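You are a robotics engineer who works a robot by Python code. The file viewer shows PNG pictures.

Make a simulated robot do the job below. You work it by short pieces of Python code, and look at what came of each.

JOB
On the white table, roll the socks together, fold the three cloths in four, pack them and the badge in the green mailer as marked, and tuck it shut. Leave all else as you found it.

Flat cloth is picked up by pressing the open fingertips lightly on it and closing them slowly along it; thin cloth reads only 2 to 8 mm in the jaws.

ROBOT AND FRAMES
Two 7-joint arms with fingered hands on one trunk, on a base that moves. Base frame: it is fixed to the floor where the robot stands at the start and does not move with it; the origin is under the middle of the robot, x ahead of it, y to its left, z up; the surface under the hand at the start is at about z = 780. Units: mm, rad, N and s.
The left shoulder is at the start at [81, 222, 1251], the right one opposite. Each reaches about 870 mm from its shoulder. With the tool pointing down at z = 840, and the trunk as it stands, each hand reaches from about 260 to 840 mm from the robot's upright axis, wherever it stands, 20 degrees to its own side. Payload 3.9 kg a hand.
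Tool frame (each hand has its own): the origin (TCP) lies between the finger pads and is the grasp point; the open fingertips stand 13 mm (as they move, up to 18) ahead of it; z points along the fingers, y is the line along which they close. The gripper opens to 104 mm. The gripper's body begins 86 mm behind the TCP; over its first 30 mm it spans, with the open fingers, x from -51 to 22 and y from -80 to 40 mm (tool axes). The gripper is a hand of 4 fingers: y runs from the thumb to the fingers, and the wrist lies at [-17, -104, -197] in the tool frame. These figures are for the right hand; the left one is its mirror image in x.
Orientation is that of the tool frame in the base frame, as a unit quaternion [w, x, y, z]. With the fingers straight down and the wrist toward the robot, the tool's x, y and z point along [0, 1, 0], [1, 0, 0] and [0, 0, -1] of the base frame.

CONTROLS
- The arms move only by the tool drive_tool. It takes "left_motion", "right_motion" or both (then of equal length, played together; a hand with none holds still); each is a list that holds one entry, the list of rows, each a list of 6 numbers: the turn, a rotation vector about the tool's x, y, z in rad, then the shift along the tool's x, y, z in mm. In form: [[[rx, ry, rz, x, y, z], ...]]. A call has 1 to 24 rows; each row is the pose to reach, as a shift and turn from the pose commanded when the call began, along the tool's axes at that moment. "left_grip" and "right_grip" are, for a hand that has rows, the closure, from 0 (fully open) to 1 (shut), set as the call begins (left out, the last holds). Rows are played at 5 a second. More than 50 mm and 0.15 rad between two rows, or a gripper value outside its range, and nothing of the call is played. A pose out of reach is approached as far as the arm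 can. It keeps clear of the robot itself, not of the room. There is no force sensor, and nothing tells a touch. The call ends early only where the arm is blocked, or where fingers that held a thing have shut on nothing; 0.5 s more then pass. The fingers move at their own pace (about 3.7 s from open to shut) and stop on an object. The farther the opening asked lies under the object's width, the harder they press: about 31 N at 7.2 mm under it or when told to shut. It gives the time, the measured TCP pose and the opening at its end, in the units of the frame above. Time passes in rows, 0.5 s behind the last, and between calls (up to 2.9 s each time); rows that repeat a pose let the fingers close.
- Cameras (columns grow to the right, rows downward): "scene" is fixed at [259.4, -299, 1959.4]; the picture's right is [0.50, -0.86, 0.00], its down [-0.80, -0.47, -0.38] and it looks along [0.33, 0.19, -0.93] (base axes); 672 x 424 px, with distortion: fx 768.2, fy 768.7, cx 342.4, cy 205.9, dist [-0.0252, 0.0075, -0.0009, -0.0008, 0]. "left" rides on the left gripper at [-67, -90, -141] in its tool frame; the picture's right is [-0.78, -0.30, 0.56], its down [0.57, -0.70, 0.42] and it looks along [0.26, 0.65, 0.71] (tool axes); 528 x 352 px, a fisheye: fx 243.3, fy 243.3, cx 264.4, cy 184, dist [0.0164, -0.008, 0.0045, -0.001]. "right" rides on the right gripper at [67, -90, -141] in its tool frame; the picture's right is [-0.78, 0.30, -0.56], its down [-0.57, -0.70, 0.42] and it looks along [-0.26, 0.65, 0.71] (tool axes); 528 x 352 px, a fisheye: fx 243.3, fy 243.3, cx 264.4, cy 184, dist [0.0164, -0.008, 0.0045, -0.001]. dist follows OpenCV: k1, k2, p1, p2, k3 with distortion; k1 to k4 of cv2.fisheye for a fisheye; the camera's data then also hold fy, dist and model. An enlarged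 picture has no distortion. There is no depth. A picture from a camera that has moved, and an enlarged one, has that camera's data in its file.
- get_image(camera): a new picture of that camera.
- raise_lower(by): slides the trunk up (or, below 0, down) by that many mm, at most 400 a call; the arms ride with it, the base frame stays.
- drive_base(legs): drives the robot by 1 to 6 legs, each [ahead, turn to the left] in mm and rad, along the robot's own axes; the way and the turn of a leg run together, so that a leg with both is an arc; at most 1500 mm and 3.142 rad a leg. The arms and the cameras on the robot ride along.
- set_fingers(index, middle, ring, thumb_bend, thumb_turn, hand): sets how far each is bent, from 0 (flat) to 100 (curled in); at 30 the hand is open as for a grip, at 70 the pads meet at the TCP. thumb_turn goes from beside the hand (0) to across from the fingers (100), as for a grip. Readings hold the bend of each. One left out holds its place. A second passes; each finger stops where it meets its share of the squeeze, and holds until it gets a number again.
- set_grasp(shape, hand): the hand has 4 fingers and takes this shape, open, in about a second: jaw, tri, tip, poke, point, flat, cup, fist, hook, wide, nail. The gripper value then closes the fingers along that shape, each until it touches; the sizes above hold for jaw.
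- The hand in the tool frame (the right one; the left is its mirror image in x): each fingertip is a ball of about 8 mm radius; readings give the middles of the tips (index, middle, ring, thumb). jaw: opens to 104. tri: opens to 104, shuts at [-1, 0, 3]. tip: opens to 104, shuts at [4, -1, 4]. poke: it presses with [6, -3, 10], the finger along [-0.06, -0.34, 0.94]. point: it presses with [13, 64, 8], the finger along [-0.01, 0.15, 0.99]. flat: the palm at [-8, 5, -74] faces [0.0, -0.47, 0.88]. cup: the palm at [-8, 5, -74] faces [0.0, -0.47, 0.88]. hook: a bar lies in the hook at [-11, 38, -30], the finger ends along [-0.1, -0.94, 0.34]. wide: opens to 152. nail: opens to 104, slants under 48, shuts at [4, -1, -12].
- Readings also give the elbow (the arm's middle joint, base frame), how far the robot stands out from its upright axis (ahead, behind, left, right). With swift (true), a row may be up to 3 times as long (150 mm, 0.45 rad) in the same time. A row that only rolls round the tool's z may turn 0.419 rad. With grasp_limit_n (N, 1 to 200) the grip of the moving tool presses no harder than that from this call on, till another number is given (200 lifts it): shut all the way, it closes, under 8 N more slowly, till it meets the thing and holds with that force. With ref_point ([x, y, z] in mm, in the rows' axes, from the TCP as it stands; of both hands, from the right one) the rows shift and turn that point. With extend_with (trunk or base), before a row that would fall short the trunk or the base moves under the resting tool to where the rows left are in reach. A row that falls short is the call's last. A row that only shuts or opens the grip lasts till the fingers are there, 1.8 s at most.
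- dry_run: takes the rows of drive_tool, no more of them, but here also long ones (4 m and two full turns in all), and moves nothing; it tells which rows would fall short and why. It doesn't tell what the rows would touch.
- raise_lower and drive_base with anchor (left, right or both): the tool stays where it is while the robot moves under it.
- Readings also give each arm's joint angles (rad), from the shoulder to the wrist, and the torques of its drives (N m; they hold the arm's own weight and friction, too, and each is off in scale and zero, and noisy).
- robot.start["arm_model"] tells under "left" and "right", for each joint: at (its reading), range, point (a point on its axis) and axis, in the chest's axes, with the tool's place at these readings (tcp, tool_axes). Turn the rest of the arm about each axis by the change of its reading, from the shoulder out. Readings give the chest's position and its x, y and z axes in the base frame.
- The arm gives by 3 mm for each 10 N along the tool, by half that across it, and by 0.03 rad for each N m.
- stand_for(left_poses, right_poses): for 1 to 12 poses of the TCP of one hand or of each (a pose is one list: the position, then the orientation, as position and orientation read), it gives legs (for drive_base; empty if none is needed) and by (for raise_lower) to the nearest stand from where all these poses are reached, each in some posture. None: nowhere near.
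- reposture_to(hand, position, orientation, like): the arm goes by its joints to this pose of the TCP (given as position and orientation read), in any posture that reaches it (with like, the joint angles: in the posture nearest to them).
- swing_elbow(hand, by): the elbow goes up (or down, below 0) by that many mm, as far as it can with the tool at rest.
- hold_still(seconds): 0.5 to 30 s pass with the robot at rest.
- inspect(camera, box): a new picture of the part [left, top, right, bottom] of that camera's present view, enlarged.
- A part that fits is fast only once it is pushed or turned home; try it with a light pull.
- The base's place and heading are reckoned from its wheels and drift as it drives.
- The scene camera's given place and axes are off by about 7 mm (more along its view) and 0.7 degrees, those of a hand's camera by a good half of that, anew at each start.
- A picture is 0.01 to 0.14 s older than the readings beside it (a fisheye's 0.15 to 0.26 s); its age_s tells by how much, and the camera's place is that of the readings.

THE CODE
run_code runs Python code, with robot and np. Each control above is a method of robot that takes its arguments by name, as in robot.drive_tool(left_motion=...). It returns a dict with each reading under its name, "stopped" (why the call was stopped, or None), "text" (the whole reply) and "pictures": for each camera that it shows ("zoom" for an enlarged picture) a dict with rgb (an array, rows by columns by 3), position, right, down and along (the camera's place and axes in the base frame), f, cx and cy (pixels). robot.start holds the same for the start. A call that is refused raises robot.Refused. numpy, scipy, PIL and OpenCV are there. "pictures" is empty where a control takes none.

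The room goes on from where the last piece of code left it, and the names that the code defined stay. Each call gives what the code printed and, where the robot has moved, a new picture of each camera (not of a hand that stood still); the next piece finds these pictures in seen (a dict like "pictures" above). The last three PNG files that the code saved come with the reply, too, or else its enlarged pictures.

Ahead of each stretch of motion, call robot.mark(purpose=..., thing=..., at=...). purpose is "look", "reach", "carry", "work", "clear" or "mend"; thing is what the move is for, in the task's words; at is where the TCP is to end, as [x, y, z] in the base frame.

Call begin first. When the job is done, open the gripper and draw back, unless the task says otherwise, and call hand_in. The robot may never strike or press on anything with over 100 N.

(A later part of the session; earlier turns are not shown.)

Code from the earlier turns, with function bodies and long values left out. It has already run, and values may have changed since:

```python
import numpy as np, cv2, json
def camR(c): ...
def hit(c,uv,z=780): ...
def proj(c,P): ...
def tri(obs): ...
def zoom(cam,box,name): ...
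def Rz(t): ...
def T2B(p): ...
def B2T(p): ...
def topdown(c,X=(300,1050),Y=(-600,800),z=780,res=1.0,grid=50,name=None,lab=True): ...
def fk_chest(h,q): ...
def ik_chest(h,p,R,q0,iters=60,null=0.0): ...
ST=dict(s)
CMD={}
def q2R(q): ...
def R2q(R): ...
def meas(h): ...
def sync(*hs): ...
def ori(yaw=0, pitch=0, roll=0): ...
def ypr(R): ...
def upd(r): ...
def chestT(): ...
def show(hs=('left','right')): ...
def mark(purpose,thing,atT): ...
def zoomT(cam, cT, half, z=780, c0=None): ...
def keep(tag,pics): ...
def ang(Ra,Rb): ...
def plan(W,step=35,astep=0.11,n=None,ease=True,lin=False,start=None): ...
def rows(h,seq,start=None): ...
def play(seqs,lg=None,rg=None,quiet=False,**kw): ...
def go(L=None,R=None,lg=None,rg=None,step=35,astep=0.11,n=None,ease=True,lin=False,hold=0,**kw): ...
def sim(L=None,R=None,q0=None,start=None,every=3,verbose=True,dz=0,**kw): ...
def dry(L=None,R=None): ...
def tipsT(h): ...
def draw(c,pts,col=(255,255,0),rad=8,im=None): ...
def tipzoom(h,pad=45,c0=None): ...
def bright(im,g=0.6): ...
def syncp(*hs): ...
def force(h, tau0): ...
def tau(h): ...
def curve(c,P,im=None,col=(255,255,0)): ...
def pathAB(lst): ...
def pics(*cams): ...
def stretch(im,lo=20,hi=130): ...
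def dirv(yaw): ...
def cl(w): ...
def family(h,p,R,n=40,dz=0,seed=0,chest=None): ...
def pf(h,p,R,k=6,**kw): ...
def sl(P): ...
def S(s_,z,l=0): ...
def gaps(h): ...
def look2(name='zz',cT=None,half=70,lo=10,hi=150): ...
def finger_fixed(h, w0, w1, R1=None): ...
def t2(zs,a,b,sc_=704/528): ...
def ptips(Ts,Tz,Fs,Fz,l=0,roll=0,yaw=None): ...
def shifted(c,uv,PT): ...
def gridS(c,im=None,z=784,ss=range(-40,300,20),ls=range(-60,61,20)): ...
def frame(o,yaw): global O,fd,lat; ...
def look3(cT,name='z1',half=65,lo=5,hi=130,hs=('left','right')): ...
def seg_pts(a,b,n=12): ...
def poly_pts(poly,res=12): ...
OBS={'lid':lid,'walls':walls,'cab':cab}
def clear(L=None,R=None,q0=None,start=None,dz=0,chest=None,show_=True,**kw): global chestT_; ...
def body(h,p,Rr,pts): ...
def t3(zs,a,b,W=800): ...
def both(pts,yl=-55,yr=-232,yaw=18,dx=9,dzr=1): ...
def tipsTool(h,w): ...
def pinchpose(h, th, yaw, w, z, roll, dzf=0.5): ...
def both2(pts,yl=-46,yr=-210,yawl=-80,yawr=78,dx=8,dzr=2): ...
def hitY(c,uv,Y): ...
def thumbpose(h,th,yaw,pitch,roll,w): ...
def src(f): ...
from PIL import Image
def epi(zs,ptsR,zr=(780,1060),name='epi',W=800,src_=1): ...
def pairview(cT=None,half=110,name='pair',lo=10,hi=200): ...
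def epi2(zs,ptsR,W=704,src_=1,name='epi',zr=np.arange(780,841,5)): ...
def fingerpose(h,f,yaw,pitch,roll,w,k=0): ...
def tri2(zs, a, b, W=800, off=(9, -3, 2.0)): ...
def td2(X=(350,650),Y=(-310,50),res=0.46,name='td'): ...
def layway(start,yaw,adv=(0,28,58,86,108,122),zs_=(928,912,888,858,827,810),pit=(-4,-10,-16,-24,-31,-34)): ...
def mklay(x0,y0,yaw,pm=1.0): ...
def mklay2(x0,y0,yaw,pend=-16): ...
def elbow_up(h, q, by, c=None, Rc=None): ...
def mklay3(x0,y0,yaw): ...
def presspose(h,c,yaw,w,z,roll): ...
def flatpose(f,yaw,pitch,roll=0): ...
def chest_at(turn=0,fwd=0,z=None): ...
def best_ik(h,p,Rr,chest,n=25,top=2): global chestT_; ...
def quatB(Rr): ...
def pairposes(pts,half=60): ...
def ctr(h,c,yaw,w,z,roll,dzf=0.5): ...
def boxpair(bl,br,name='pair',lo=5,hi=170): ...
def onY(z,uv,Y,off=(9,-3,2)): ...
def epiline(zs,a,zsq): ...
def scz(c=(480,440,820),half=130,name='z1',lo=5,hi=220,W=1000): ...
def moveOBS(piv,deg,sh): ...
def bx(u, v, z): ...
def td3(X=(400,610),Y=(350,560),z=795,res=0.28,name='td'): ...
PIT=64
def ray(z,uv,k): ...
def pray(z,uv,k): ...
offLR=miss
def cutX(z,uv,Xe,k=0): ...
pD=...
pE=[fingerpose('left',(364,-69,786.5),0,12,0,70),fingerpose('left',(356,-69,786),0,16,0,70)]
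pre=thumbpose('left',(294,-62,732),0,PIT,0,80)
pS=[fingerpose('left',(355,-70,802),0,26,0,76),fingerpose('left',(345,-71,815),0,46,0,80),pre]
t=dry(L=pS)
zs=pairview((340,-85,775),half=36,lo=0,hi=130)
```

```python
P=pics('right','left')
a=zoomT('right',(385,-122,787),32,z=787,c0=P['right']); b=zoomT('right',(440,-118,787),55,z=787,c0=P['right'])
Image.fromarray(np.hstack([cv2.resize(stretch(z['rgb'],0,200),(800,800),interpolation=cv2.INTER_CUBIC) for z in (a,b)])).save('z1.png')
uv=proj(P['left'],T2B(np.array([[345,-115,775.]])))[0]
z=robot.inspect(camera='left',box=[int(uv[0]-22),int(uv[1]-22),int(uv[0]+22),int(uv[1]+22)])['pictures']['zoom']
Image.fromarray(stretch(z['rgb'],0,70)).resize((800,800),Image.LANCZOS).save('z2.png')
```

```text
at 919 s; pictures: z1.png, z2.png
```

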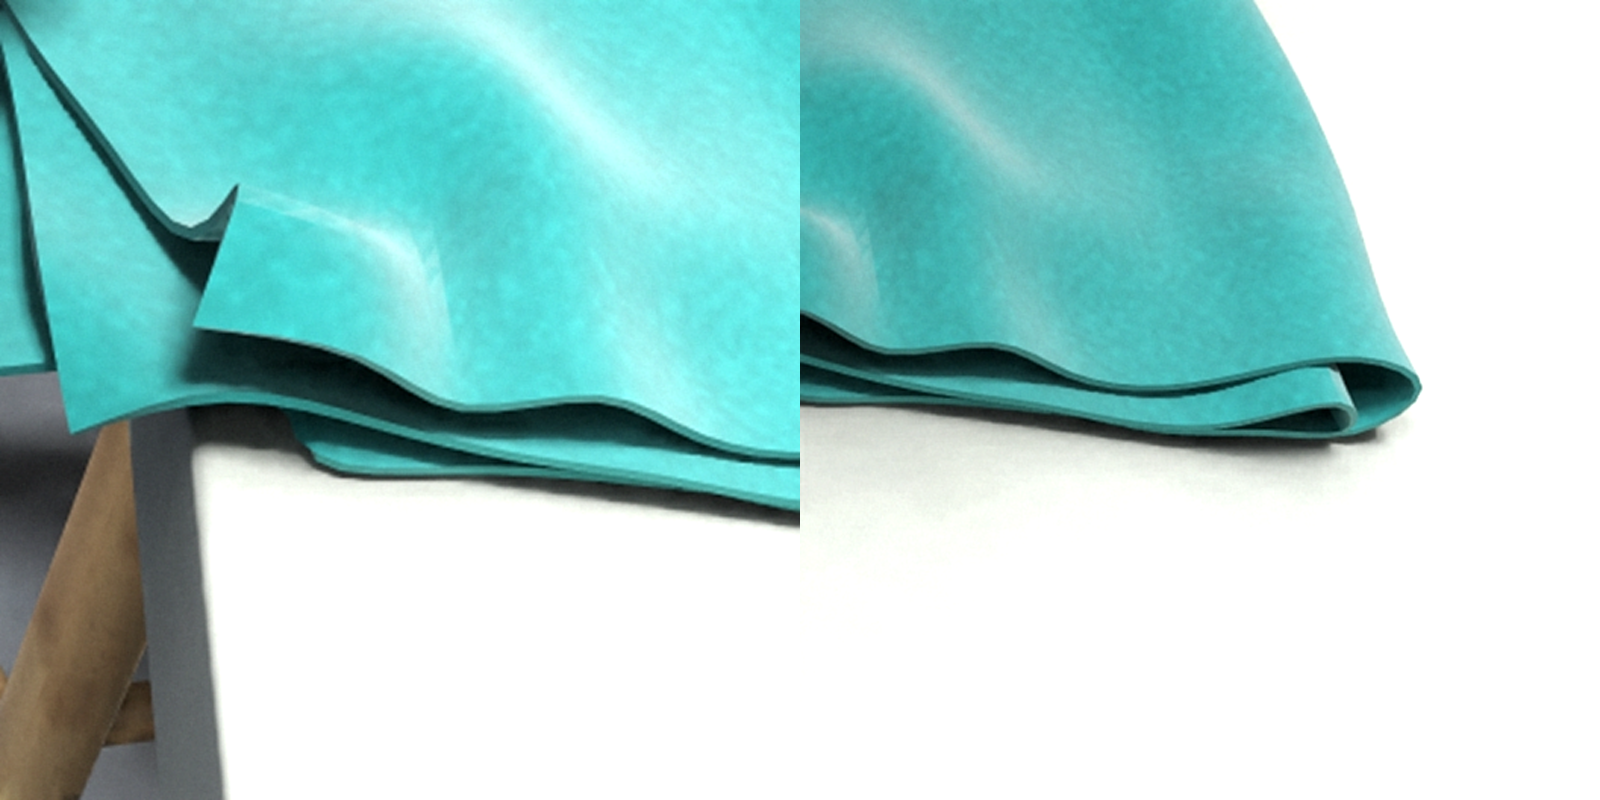

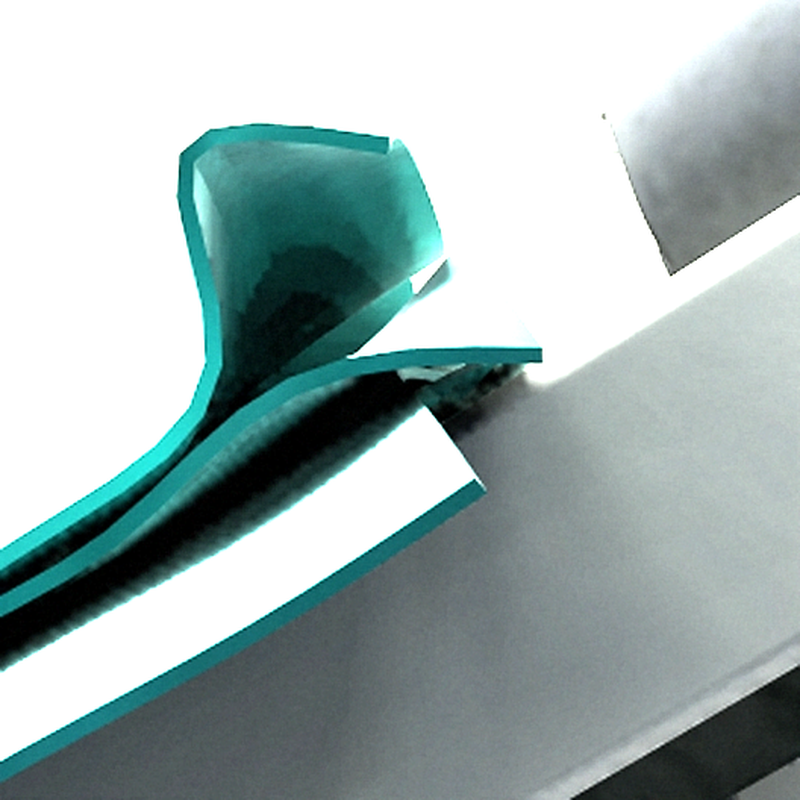

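```python
mark('reach','teal cloth',(367,-62,760))
fA=fingerpose('left',(378,-70,789),0,68,0,47)
pS=[fingerpose('left',(358,-70,806),0,66,0,65),fingerpose('left',(375,-70,797),0,68,0,52),fA]
for p,Rr in pS: print(p.round(0))
print((fA[0]+(fA[1]@tipsTool('left',47).T).T).round(0).tolist())
res=clear(L=pS); t=dry(L=pS+[fingerpose('left',(357,-70,786),0,70,0,47),fingerpose('left',(346,-70,785),0,70,0,0)])
if 'every row' in t:
    go(L=pS,lg=cl(47),n=7)
    print(tipsT('left').round(1))
    zs=pairview((350,-62,770),half=55,lo=5,hi=170)
```

```text
[339. -61. 771.]
[359. -61. 767.]
[363. -61. 761.]
[[378.0, -70.0, 789.0], [379.0, -50.0, 789.0], [375.0, -29.0, 790.0], [354.0, -61.0, 731.0]]
left n 2 ikerr 0.0 margin 0.18 (6, 0) {'lid': (275, 'fing', 1), 'walls': (179, 'elbow', 1), 'cab': (113, 'elbow', 0)} q [0.02, 0.16, -1.62, 0.77, -1.65, -1.82, 2.52] elb [ 161.5  174.5 1000.9]
arms (233, 'fing', 'fing', 1)
every row is in reach
left fingertips at the last pose, as now bent (base frame): [[184.0, -319.0, 822.0], [200.0, -304.0, 821.0], [214.0, -286.0, 822.0], [169.0, -287.0, 732.0]]
left p [363.2 -63.1 760.9] ypr [-0.  68.   0.1] w 46.6 dcmd [-0.1 -2.  -0.5] elb [ 160.8  171.3 1001. ] q [0.02, 0.15, -1.62, 0.75, -1.65, -1.82, 2.52]
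chest [  80.9  -63.6 1290.9] head -1.4 t 921.0 stopped None
[[378.7 -72.7 787.7]
 [378.5 -51.7 788.8]
 [374.9 -30.3 789.5]
 [354.2 -63.  730. ]]
at 921 s; pictures: scene, left, pair.png
```

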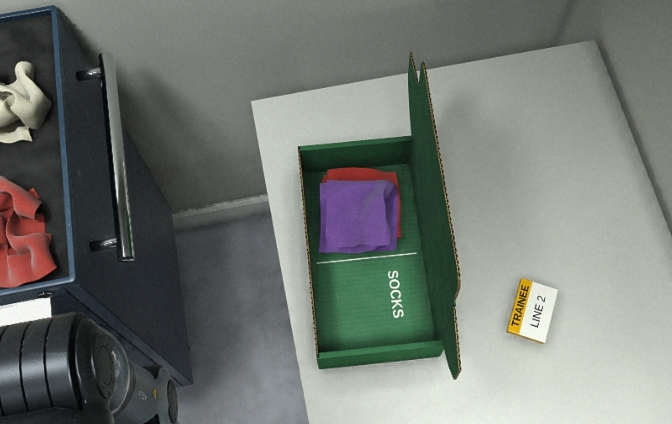

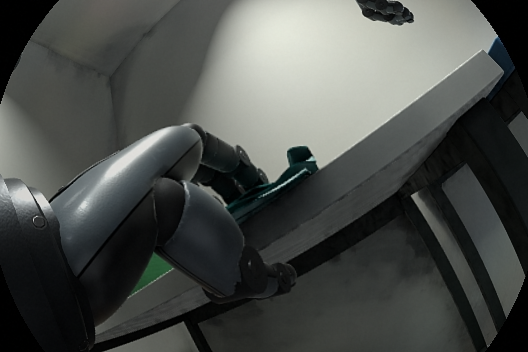

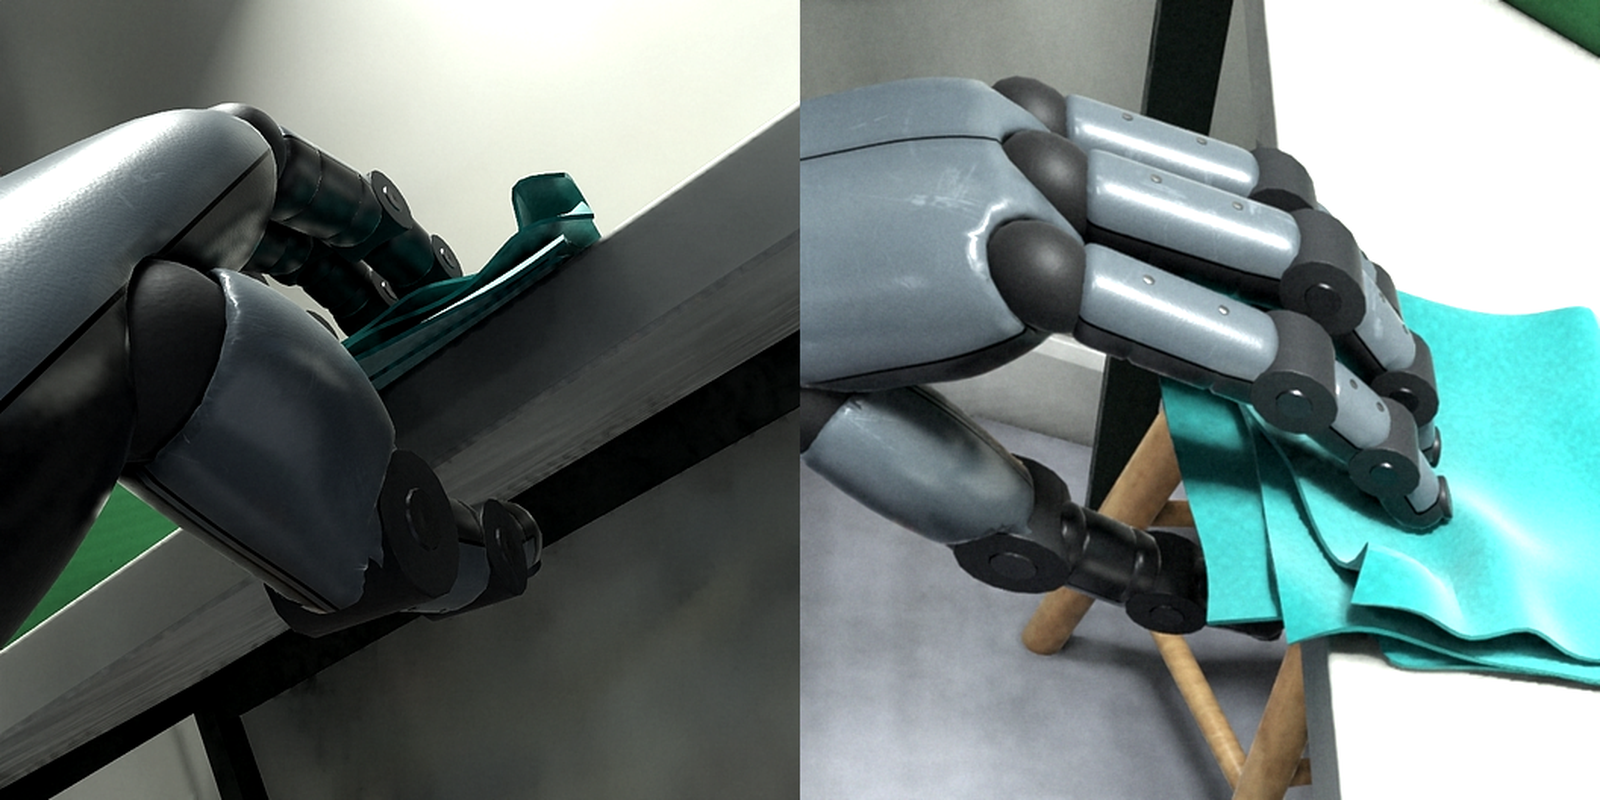

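```python
seq=[fingerpose('left',(x,-70,z),0,pt,0,47) for x,z,pt in [(378,786,68),(374,785.5,68.4),(368,785.5,69),(362,785.5,69.6),(358,785.5,70)]]
play({'left':seq})
print(tipsT('left').round(1))
zs=pairview((340,-62,770),half=55,lo=5,hi=170)
```

```text
left p [345.1 -63.5 758.2] ypr [ 0.7 70.3 -0.4] w 48.1 dcmd [ 0.8 -2.4  0.8] elb [151.2 156.2 999.9] q [-0.01, 0.1, -1.62, 0.65, -1.67, -1.88, 2.57]
chest [  80.8  -63.5 1290.9] head -1.4 t 922.5 stopped None
[[359.8 -73.9 787.1]
 [361.  -52.4 787.8]
 [356.7 -31.4 788.3]
 [337.3 -63.5 727. ]]
at 923 s; pictures: scene, left, pair.png
```

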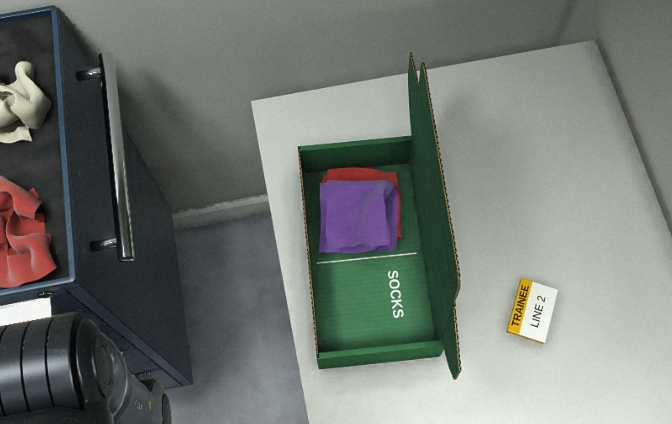

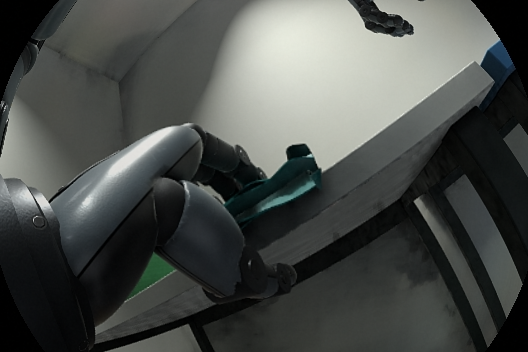

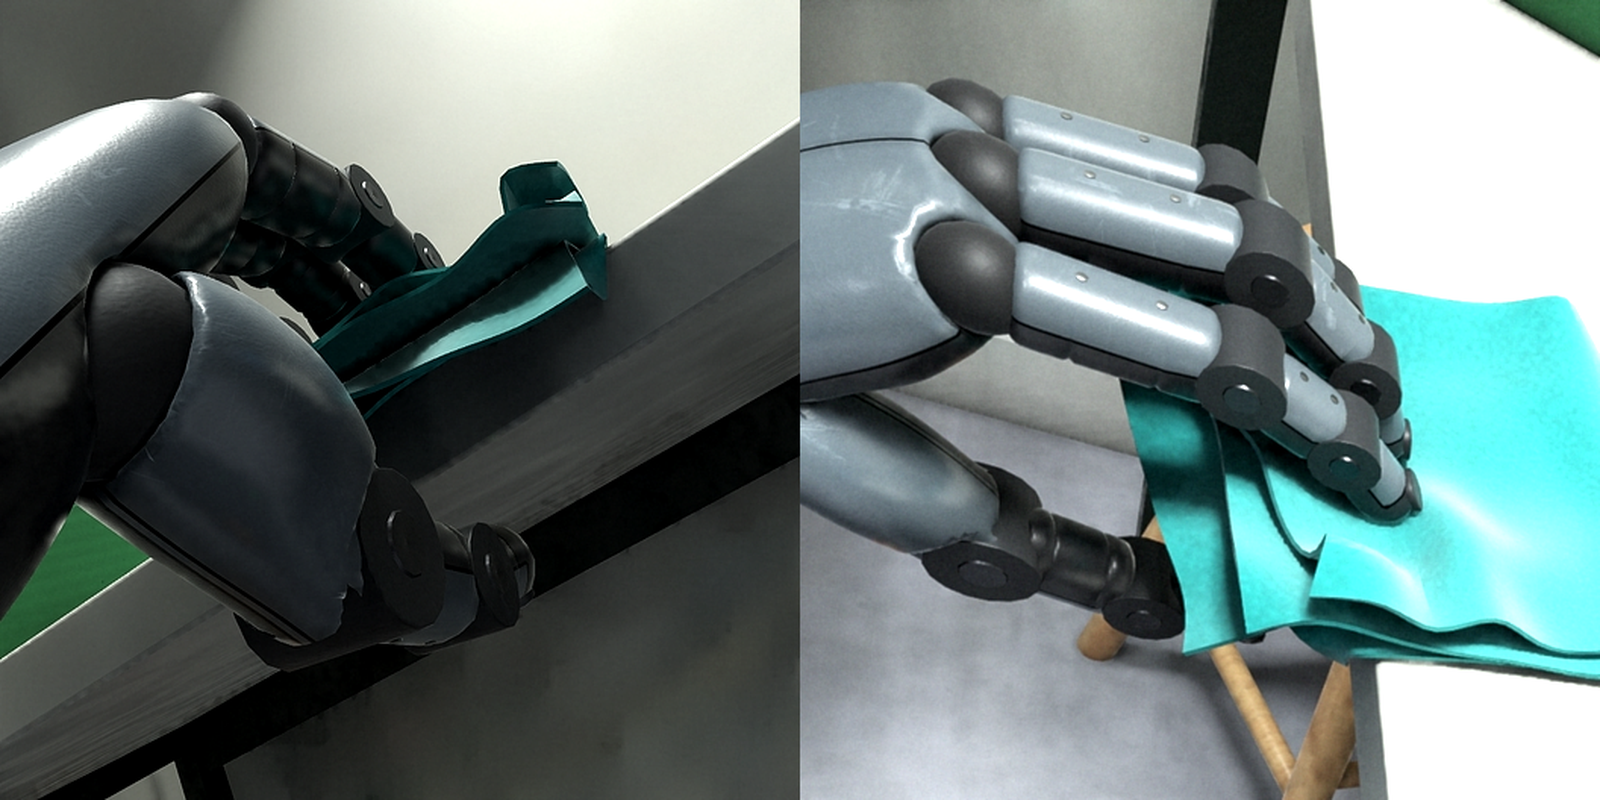

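```python
seq=[]
for i in range(1,10):
    w=max(47-5.6*max(i-0.3,0),0); s_=1-w/47
    seq.append(fingerpose('left',(358-11*s_,-70,786+3*s_),0,70,0,w))
play({'left':seq+[seq[-1]]*2},lg=1.0,grasp_limit_n=14)
print(tipsT('left').round(1),gaps('left'))
zs=pairview((335,-62,778),half=50,lo=3,hi=150)
```

```text
left p [341.7 -62.8 781.9] ypr [ 0.7 69.8 -0.4] w 22.3 dcmd [ 0.4 -1.7 -1.1] elb [ 143.9  185.3 1003.1] q [-0.04, 0.2, -1.56, 0.85, -1.77, -1.84, 2.46]
chest [  81.1  -63.7 1291.7] head -1.4 t 925.5 stopped None
[[357.4 -73.7 809.9]
 [355.8 -51.8 810.7]
 [352.7 -30.9 810.2]
 [342.6 -63.6 774.7]] [23.5 24.1 33.3]
at 926 s; pictures: scene, left, pair.png
```

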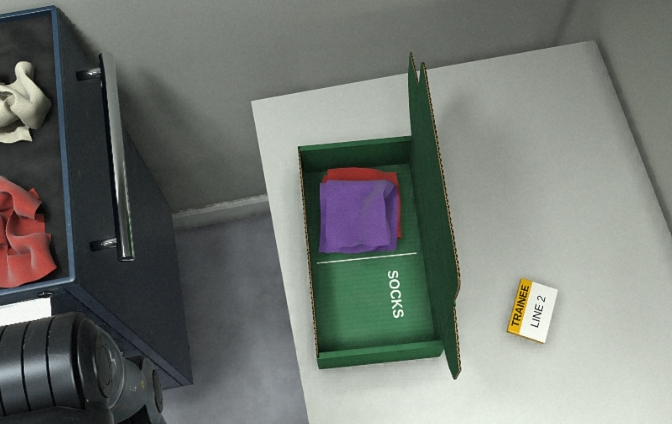

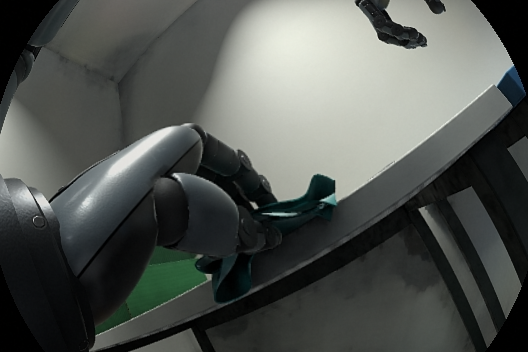

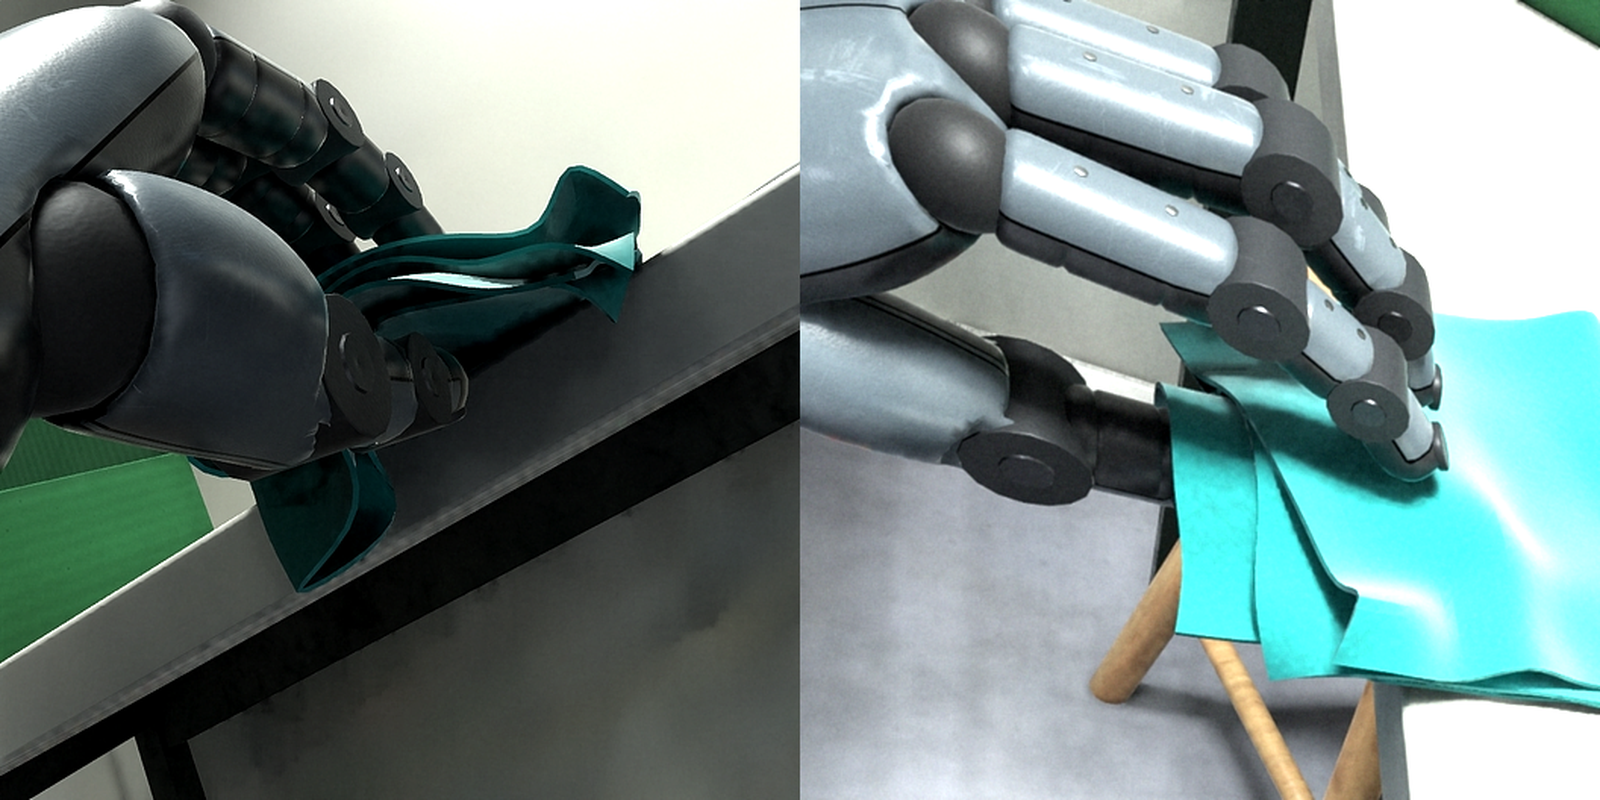

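```python
print({k:ST[k] for k in ST if k.startswith('left') and ('bend' in k or 'finger' in k or 'open' in k)})
r=go(L=[CMD['left']],n=1,hold=4,lg=1.0,grasp_limit_n=14)
print(tipsT('left').round(1),gaps('left'))
zs=pairview((335,-62,778),half=50,lo=3,hi=150)
```

```text
{'left_bend': [51.0, 51.0, 53.0, 75.0, 100.0], 'left_fingertips': [[-11.1, 31.6, 5.0], [10.8, 31.9, 3.3], [31.7, 30.5, 0.7], [-0.8, -6.5, 3.3]]}
left p [341.5 -62.9 782.1] ypr [ 0.5 69.9 -0.3] w 0.0 dcmd [ 0.2 -1.8 -0.9] elb [ 144.4  184.6 1002.9] q [-0.04, 0.2, -1.56, 0.85, -1.77, -1.84, 2.46]
chest [  80.9  -63.7 1291.7] head -1.4 t 929.4 stopped None
[[349.6 -70.7 789.1]
 [349.6 -51.5 789.8]
 [343.8 -32.4 784.6]
 [342.6 -63.2 774.3]] [ 2.   4.7 16.4]
at 929 s; pictures: scene, left, pair.png
```

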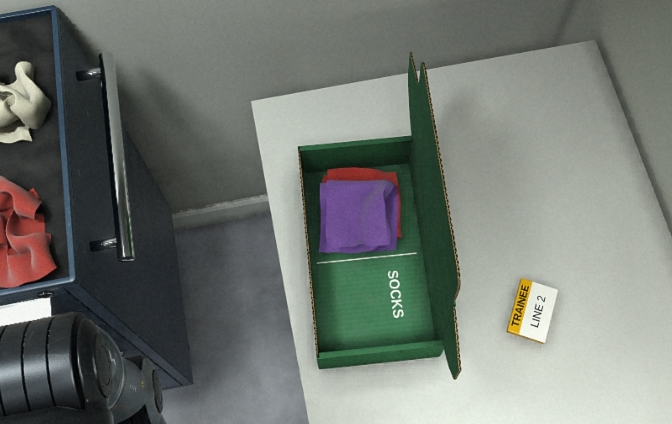

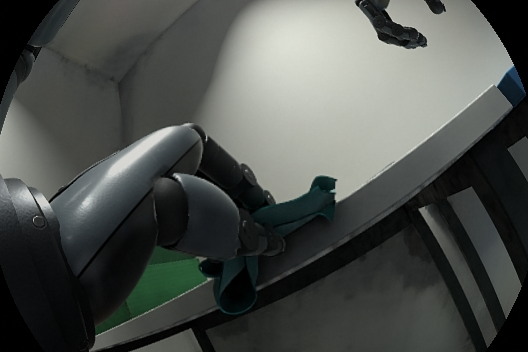

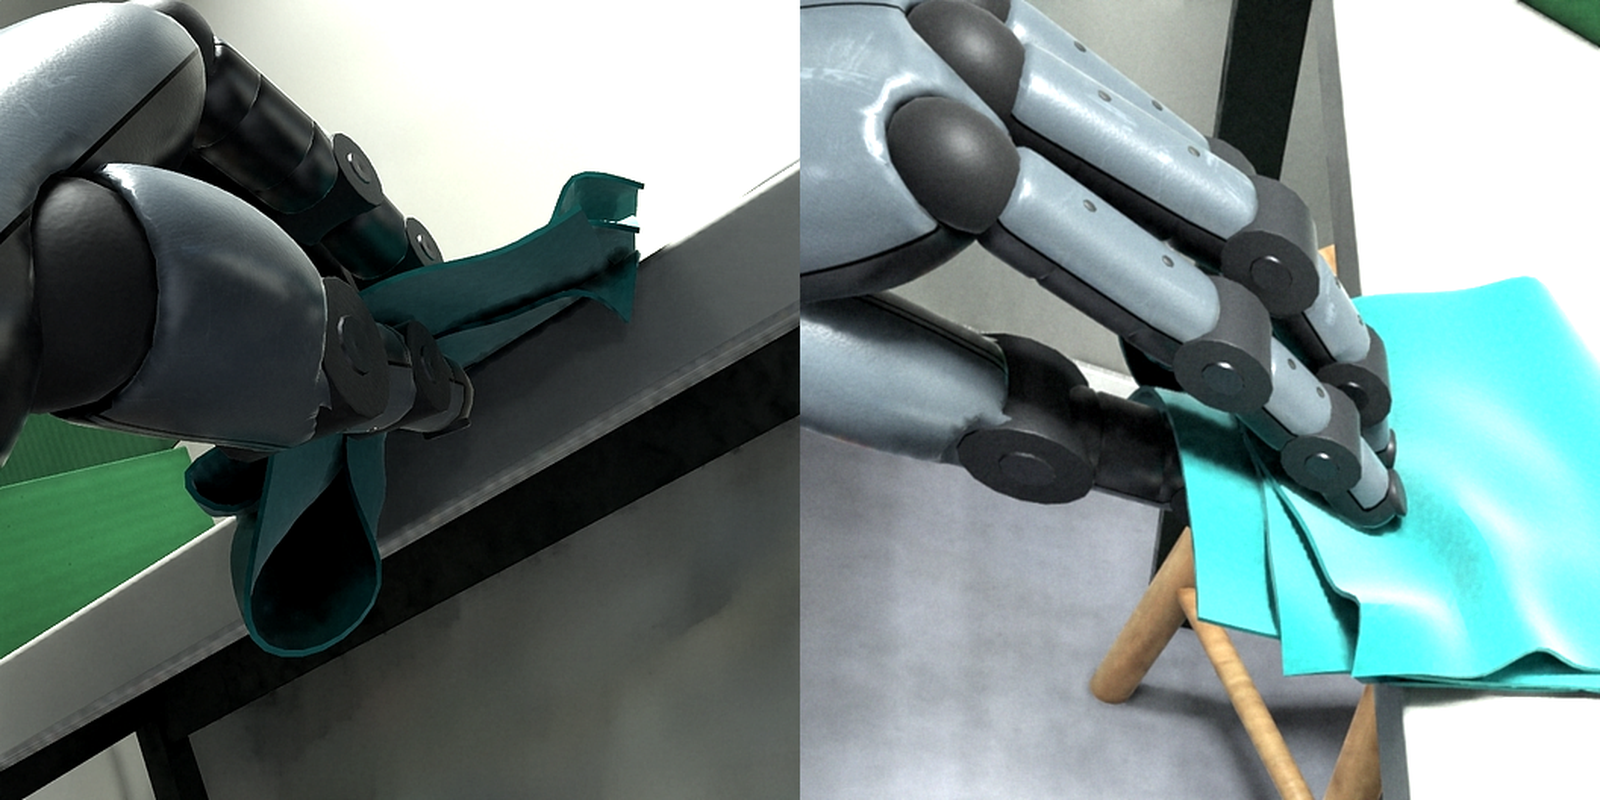

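```python
mark('carry','teal cloth',(480,-30,975))
upd(robot.raise_lower(by=100)); sync(); print(gaps('left'))
pL=[((385,-60,910),ori(-6,44,0)),((435,-50,945),ori(-20,20,0)),((475,-30,975),ori(-42,4,0))]
res=clear(L=pL); t=dry(L=pL)
if 'every row' in t:
    go(L=pL,step=26,astep=0.12); print(gaps('left'))
    zs=pairview((475,-30,930),half=90,lo=5,hi=170)
```

```text
[ 2.   4.7 16.4]
left n 14 ikerr 0.0 margin 0.24 (6, 0) {'lid': (118, 'palm', 13), 'walls': (218, 'fing', 2), 'cab': (115, 'elbow', 3)} q [0.54, 1.05, -1.45, 2.23, 0.0, -0.79, 1.09] elb [ 295.1  379.2 1259.1]
arms (205, 'fing', 'fing', 7)
every row is in reach
left fingertips at the last pose, as now bent (base frame): [[284.0, -385.0, 972.0], [303.0, -385.0, 972.0], [322.0, -378.0, 976.0], [292.0, -368.0, 972.0]]
left p [474.2 -29.8 976.6] ypr [-42.2   4.4   0.3] w 0.0 dcmd [-0.8  0.2  1.6] elb [ 295.5  380.9 1260.2] q [0.55, 1.06, -1.45, 2.23, -0.01, -0.78, 1.1]
chest [  81.   -63.5 1391.5] head -1.4 t 934.4 stopped None
[ 0.8  3.1 15.6]
at 935 s; pictures: scene, right, left, pair.png
```

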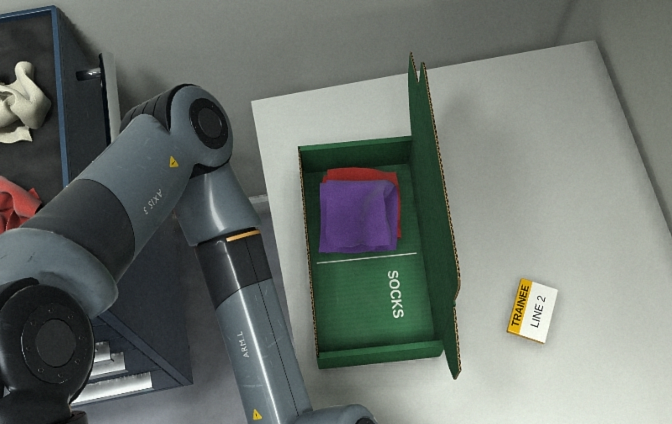

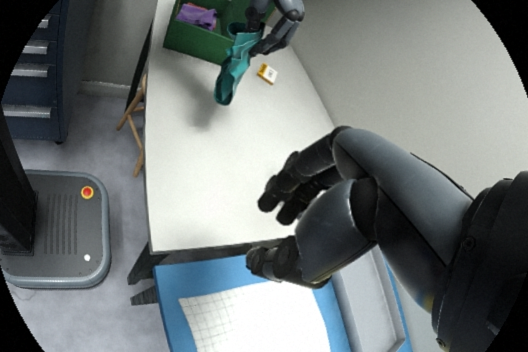

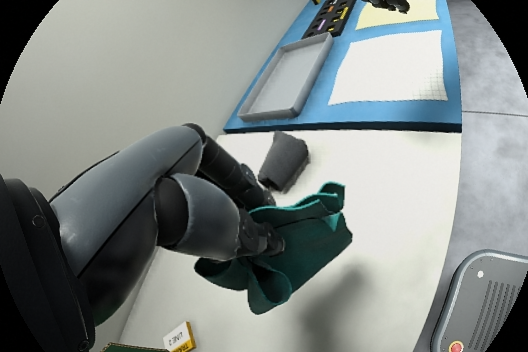

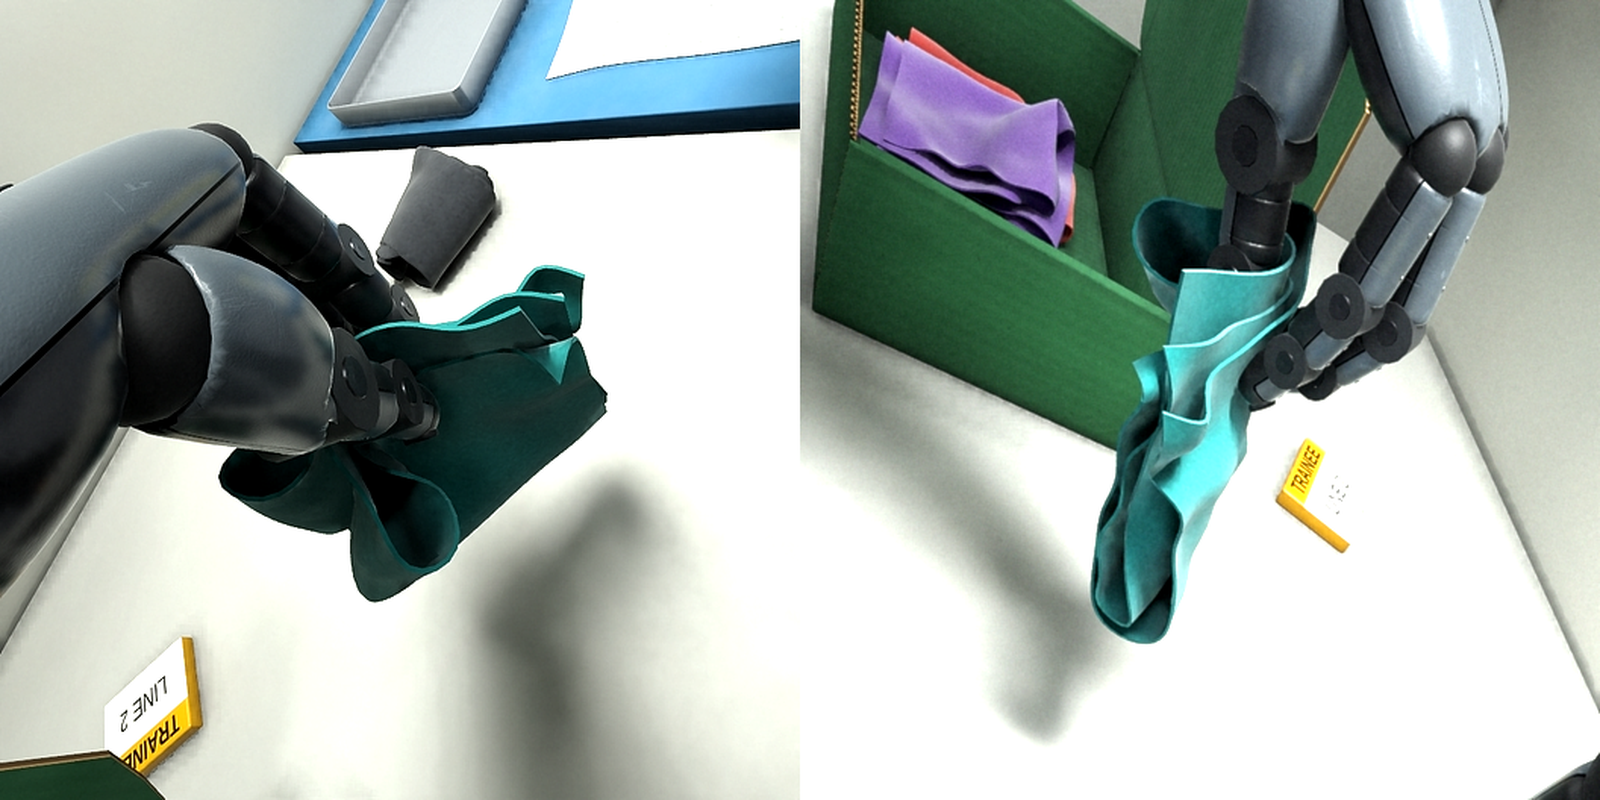

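```python
c,Rc=chestT(); chestT_=(c,Rc)
tgt=(np.array([460,90,1010.]),ori(-88,0,0))
q1,ep,er,pts=ik_chest('left',Rc.T@(tgt[0]-c),Rc.T@tgt[1],np.array([1.4,1.3,-2.15,2.03,-0.63,0.26,1.6])); print(np.round(q1,2),ep)
q0=np.array(ST['left_joint angles'])
for s_ in np.linspace(0,1,6):
    q=q0+(q1-q0)*s_; pc,Ro,pts,_=fk_chest('left',q); p=Rc@pc+c; Rr=Rc@Ro
    parts=body('left',p,Rr,pts)
    print(round(s_,2),p.round(),np.round(ypr(Rr)),{on:round(float(min(np.linalg.norm(P_[:,None]-ob[None],axis=2).min()-r_ for nm,P_,r_ in parts))) for on,ob in OBS.items()})
pM=[((459,190,1005),ori(-91,0,1)),((468,300,990),ori(-93,-2,2)),((480,410,968),ori(-94,-4,3)),((489,488,945),ori(-95,-5,4))]
clear(L=pM,q0={'left':q1},start={'left':tgt})
```

```text
[ 1.4  1.4 -2.1  2.  -0.7  0.4  1.5] 0.024710980573057918
0.0 [474. -30. 976.] [-42.   4.   0.] {'lid': 119, 'walls': 222, 'cab': 280}
0.2 [487. -34. 989.] [-52.  10.   2.] {'lid': 118, 'walls': 232, 'cab': 310}
0.4 [490. -26. 997.] [-63.  12.   4.] {'lid': 111, 'walls': 227, 'cab': 339}
0.6 [ 484.   -3. 1002.] [-73.  11.   5.] {'lid': 90, 'walls': 211, 'cab': 369}
0.8 [ 474.   37. 1005.] [-81.   6.   4.] {'lid': 66, 'walls': 184, 'cab': 370}
1.0 [ 460.   90. 1010.] [-88.   0.   0.] {'lid': 44, 'walls': 156, 'cab': 357}
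left n 13 ikerr 0.0 margin 0.45 (3, 0) {'lid': (25, 'wrist', 9), 'walls': (73, 'thumb', 12), 'cab': (285, 'cam', 12)} q [0.89, 1.44, -2.05, 0.96, -0.12, 1.15, 0.42] elb [ 283.   422.9 1375.4]
arms (341, 'fing', 'fing', 0)
at 935 s; pictures: none, as the robot has not moved
```

```python
mark('carry','teal cloth',(489,488,945))
upd(robot.reposture_to(hand='left',position=[float(v) for v in T2B(tgt[0])],orientation=[float(v) for v in quatB(tgt[1])],like=[float(v) for v in q1])); sync(); show(('left',))
t=dry(L=pM)
if 'every row' in t and abs(ST['left_joint angles'][4])<1.3:
    go(L=pM,step=32); print(gaps('left'))
    a=scz((500,470,820),105,name='z1',lo=5,hi=200)
    zl=zoomT('left',(495,490,850),90,z=850)
    Image.fromarray(stretch(zl['rgb'],0,110)).resize((900,900),Image.LANCZOS).save('z2.png')
```

```text
left p [ 459.9   90.1 1009.8] ypr [-88.    0.2   0.1] w 0.0 dcmd [0. 0. 0.] elb [ 320.   404.5 1434. ] q [1.34, 1.44, -2.12, 2.03, -0.66, 0.36, 1.49]
chest [  81.4  -63.7 1391.9] head -1.4 t 937.6 stopped None
every row is in reach
left fingertips at the last pose, as now bent (base frame): [[677.0, -43.0, 940.0], [689.0, -58.0, 941.0], [705.0, -69.0, 947.0], [695.0, -40.0, 943.0]]
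left p [488.3 487.6 946.5] ypr [-95.   -5.2   3.8] w 0.0 dcmd [-0.7 -0.4  1.5] elb [ 281.4  424.1 1377.1] q [0.88, 1.45, -2.02, 0.97, -0.15, 1.14, 0.44]
chest [  81.3  -63.2 1392.4] head -1.4 t 941.1 stopped None
[ 0.8  3.1 15. ]
at 942 s; pictures: scene, left, z1.png, z2.png
```

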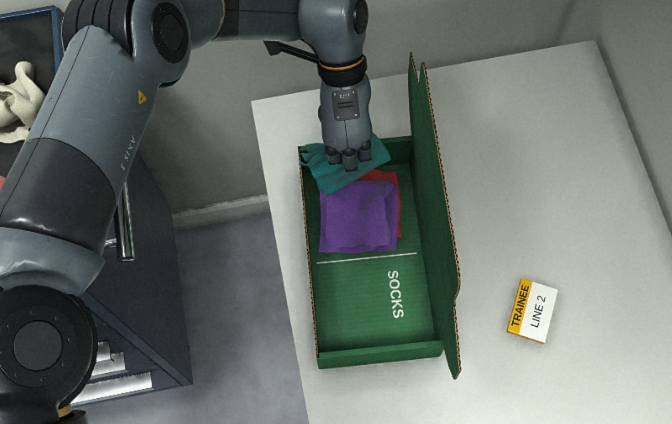

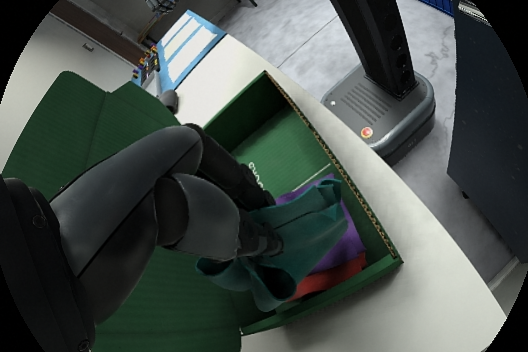

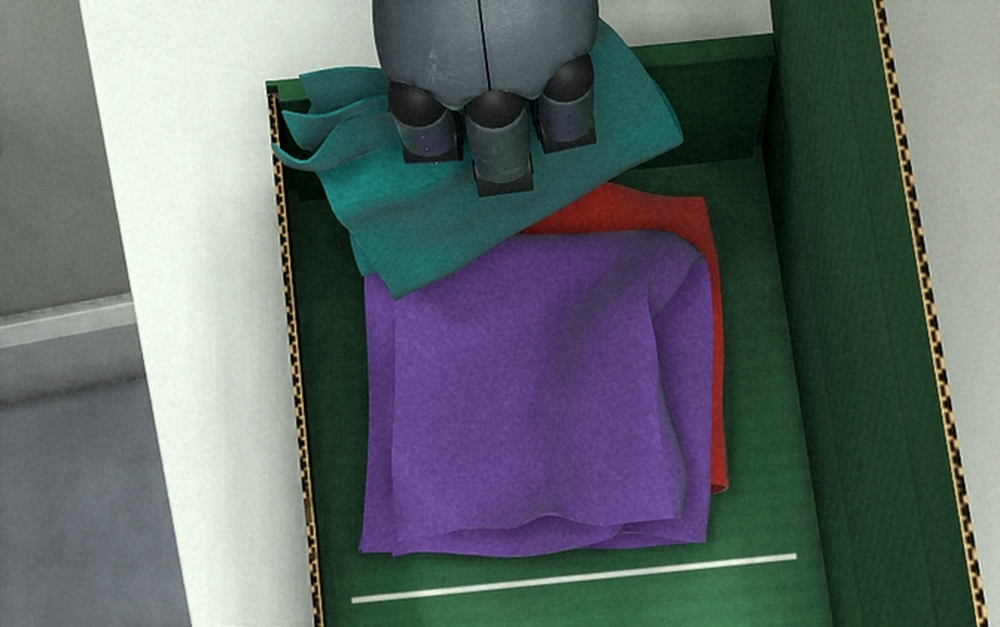

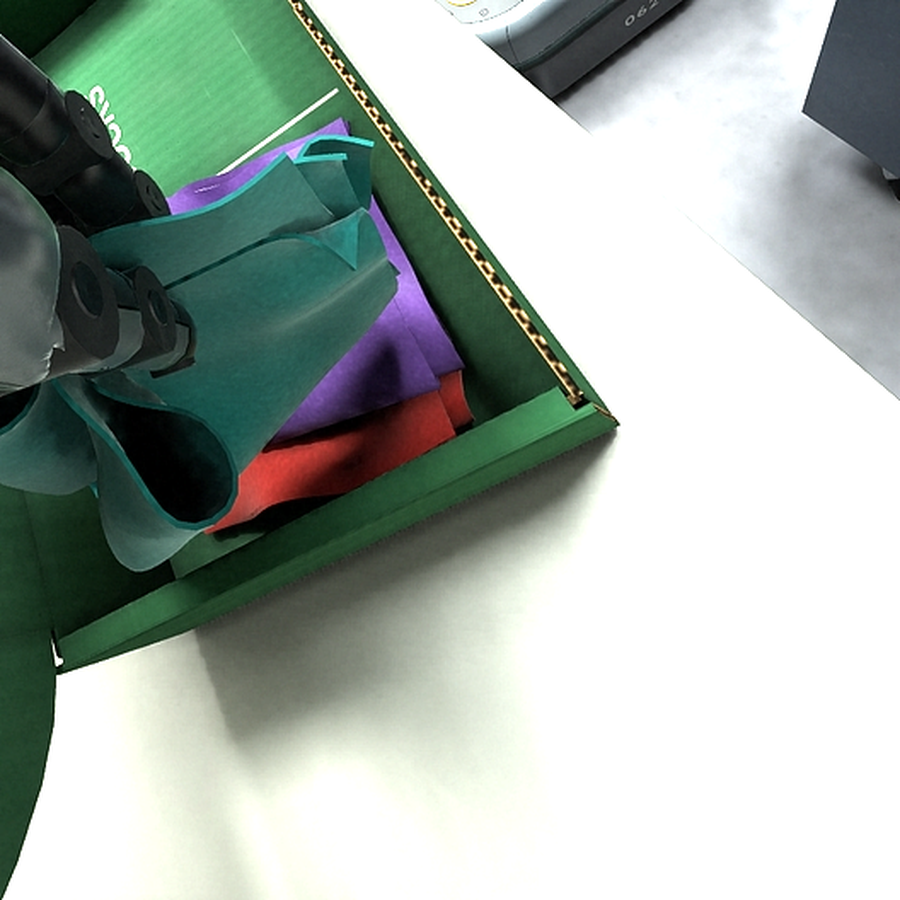

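```python
def sray(a,uv,W=1000,off=(11,-5,0)):
    s=W/a['rgb'].shape[1]; p0=B2T(np.array(a['position'],float)); p1=B2T(hit(a,np.array(uv,float)/s,600)); d=p1-p0
    return p0-np.array(off),d/np.linalg.norm(d)
def tri_(r1,r2):
    rays=[r1,r2]; M=sum(np.eye(3)-np.outer(d,d) for p,d in rays); v=sum((np.eye(3)-np.outer(d,d))@p for p,d in rays)
    x=np.linalg.solve(M,v); return x.round(0),[round(float(np.linalg.norm(np.cross(x-p,d))),1) for p,d in rays]
atz=lambda r,z:(r[0]+r[1]*(z-r[0][2])/r[1][2]).round(0)
print('front end',tri_(sray(a,(395,298)),sray(zl,(398,275),900,(0,0,0))))
print('purple front-left corner',tri_(sray(a,(365,275)),sray(zl,(465,368),900,(0,0,0))),'FL wall top',tri_(sray(a,(266,80)),sray(zl,(618,425),900,(0,0,0))))
for z in (850,865,880): print(z,atz(sray(a,(682,140)),z),atz(sray(a,(530,230)),z),atz(sray(zl,(240,472),900,(0,0,0)),z))
print('wall inner top',atz(sray(zl,(555,388),900,(0,0,0)),862),atz(sray(zl,(60,630),900,(0,0,0)),862))
```

```text
front end (array([452., 482., 823.]), [2.1, 2.1])
purple front-left corner (array([452., 512., 782.]), [4.9, 4.9]) FL wall top (array([424., 558., 862.]), [2.1, 2.1])
850 [565. 512. 850.] [505. 488. 850.] [530. 511. 850.]
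865 [563. 505. 865.] [503. 481. 865.] [523. 515. 865.]
880 [560. 498. 880.] [501. 475. 880.] [516. 519. 880.]
wall inner top [432. 544. 862.] [613. 521. 862.]
at 942 s; pictures: none, as the robot has not moved
```

```python
mark('carry','teal cloth',(486,432,842))
p4=[((491,513,938),ori(-97,-7,4)),((492,505,915),ori(-97,-12,4)),((491,482,886),ori(-97,-22,3)),((488,455,860),ori(-97,-33,2)),((486,434,843),ori(-96,-42,2))]
res=clear(L=p4); t=dry(L=p4)
if 'every row' in t:
    go(L=p4,step=14,astep=0.07); print(gaps('left'))
    zl=zoomT('left',(495,450,820),90,z=820)
    Image.fromarray(stretch(zl['rgb'],0,110)).resize((900,900),Image.LANCZOS).save('z2.png')
    P=td3(X=(400,610),Y=(340,550),z=820)
```

```text
left n 8 ikerr 0.2 margin 0.03 (3, 7) {'lid': (22, 'wrist', 4), 'walls': (33, 'thumb', 2), 'cab': (244, 'cam', 7)} q [1.22, 1.16, -2.53, 1.3, -0.74, 0.26, 1.27] elb [ 363.   374.3 1378.9]
arms (486, 'upper', 'upper', 7)
every row is in reach
left fingertips at the last pose, as now bent (base frame): [[640.0, -72.0, 834.0], [650.0, -88.0, 834.0], [664.0, -102.0, 843.0], [653.0, -72.0, 845.0]]
left p [485.9 434.9 844.2] ypr [-96.1 -42.1   2.1] w 0.0 dcmd [-0.1  0.9  1.2] elb [ 352.6  382.4 1375. ] q [1.17, 1.2, -2.42, 1.28, -0.92, 0.31, 1.37]
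chest [  81.3  -63.4 1392. ] head -1.4 t 944.6 stopped None
[ 0.8  3.1 15. ]
at 945 s; pictures: scene, left, z2.png, td.png
```

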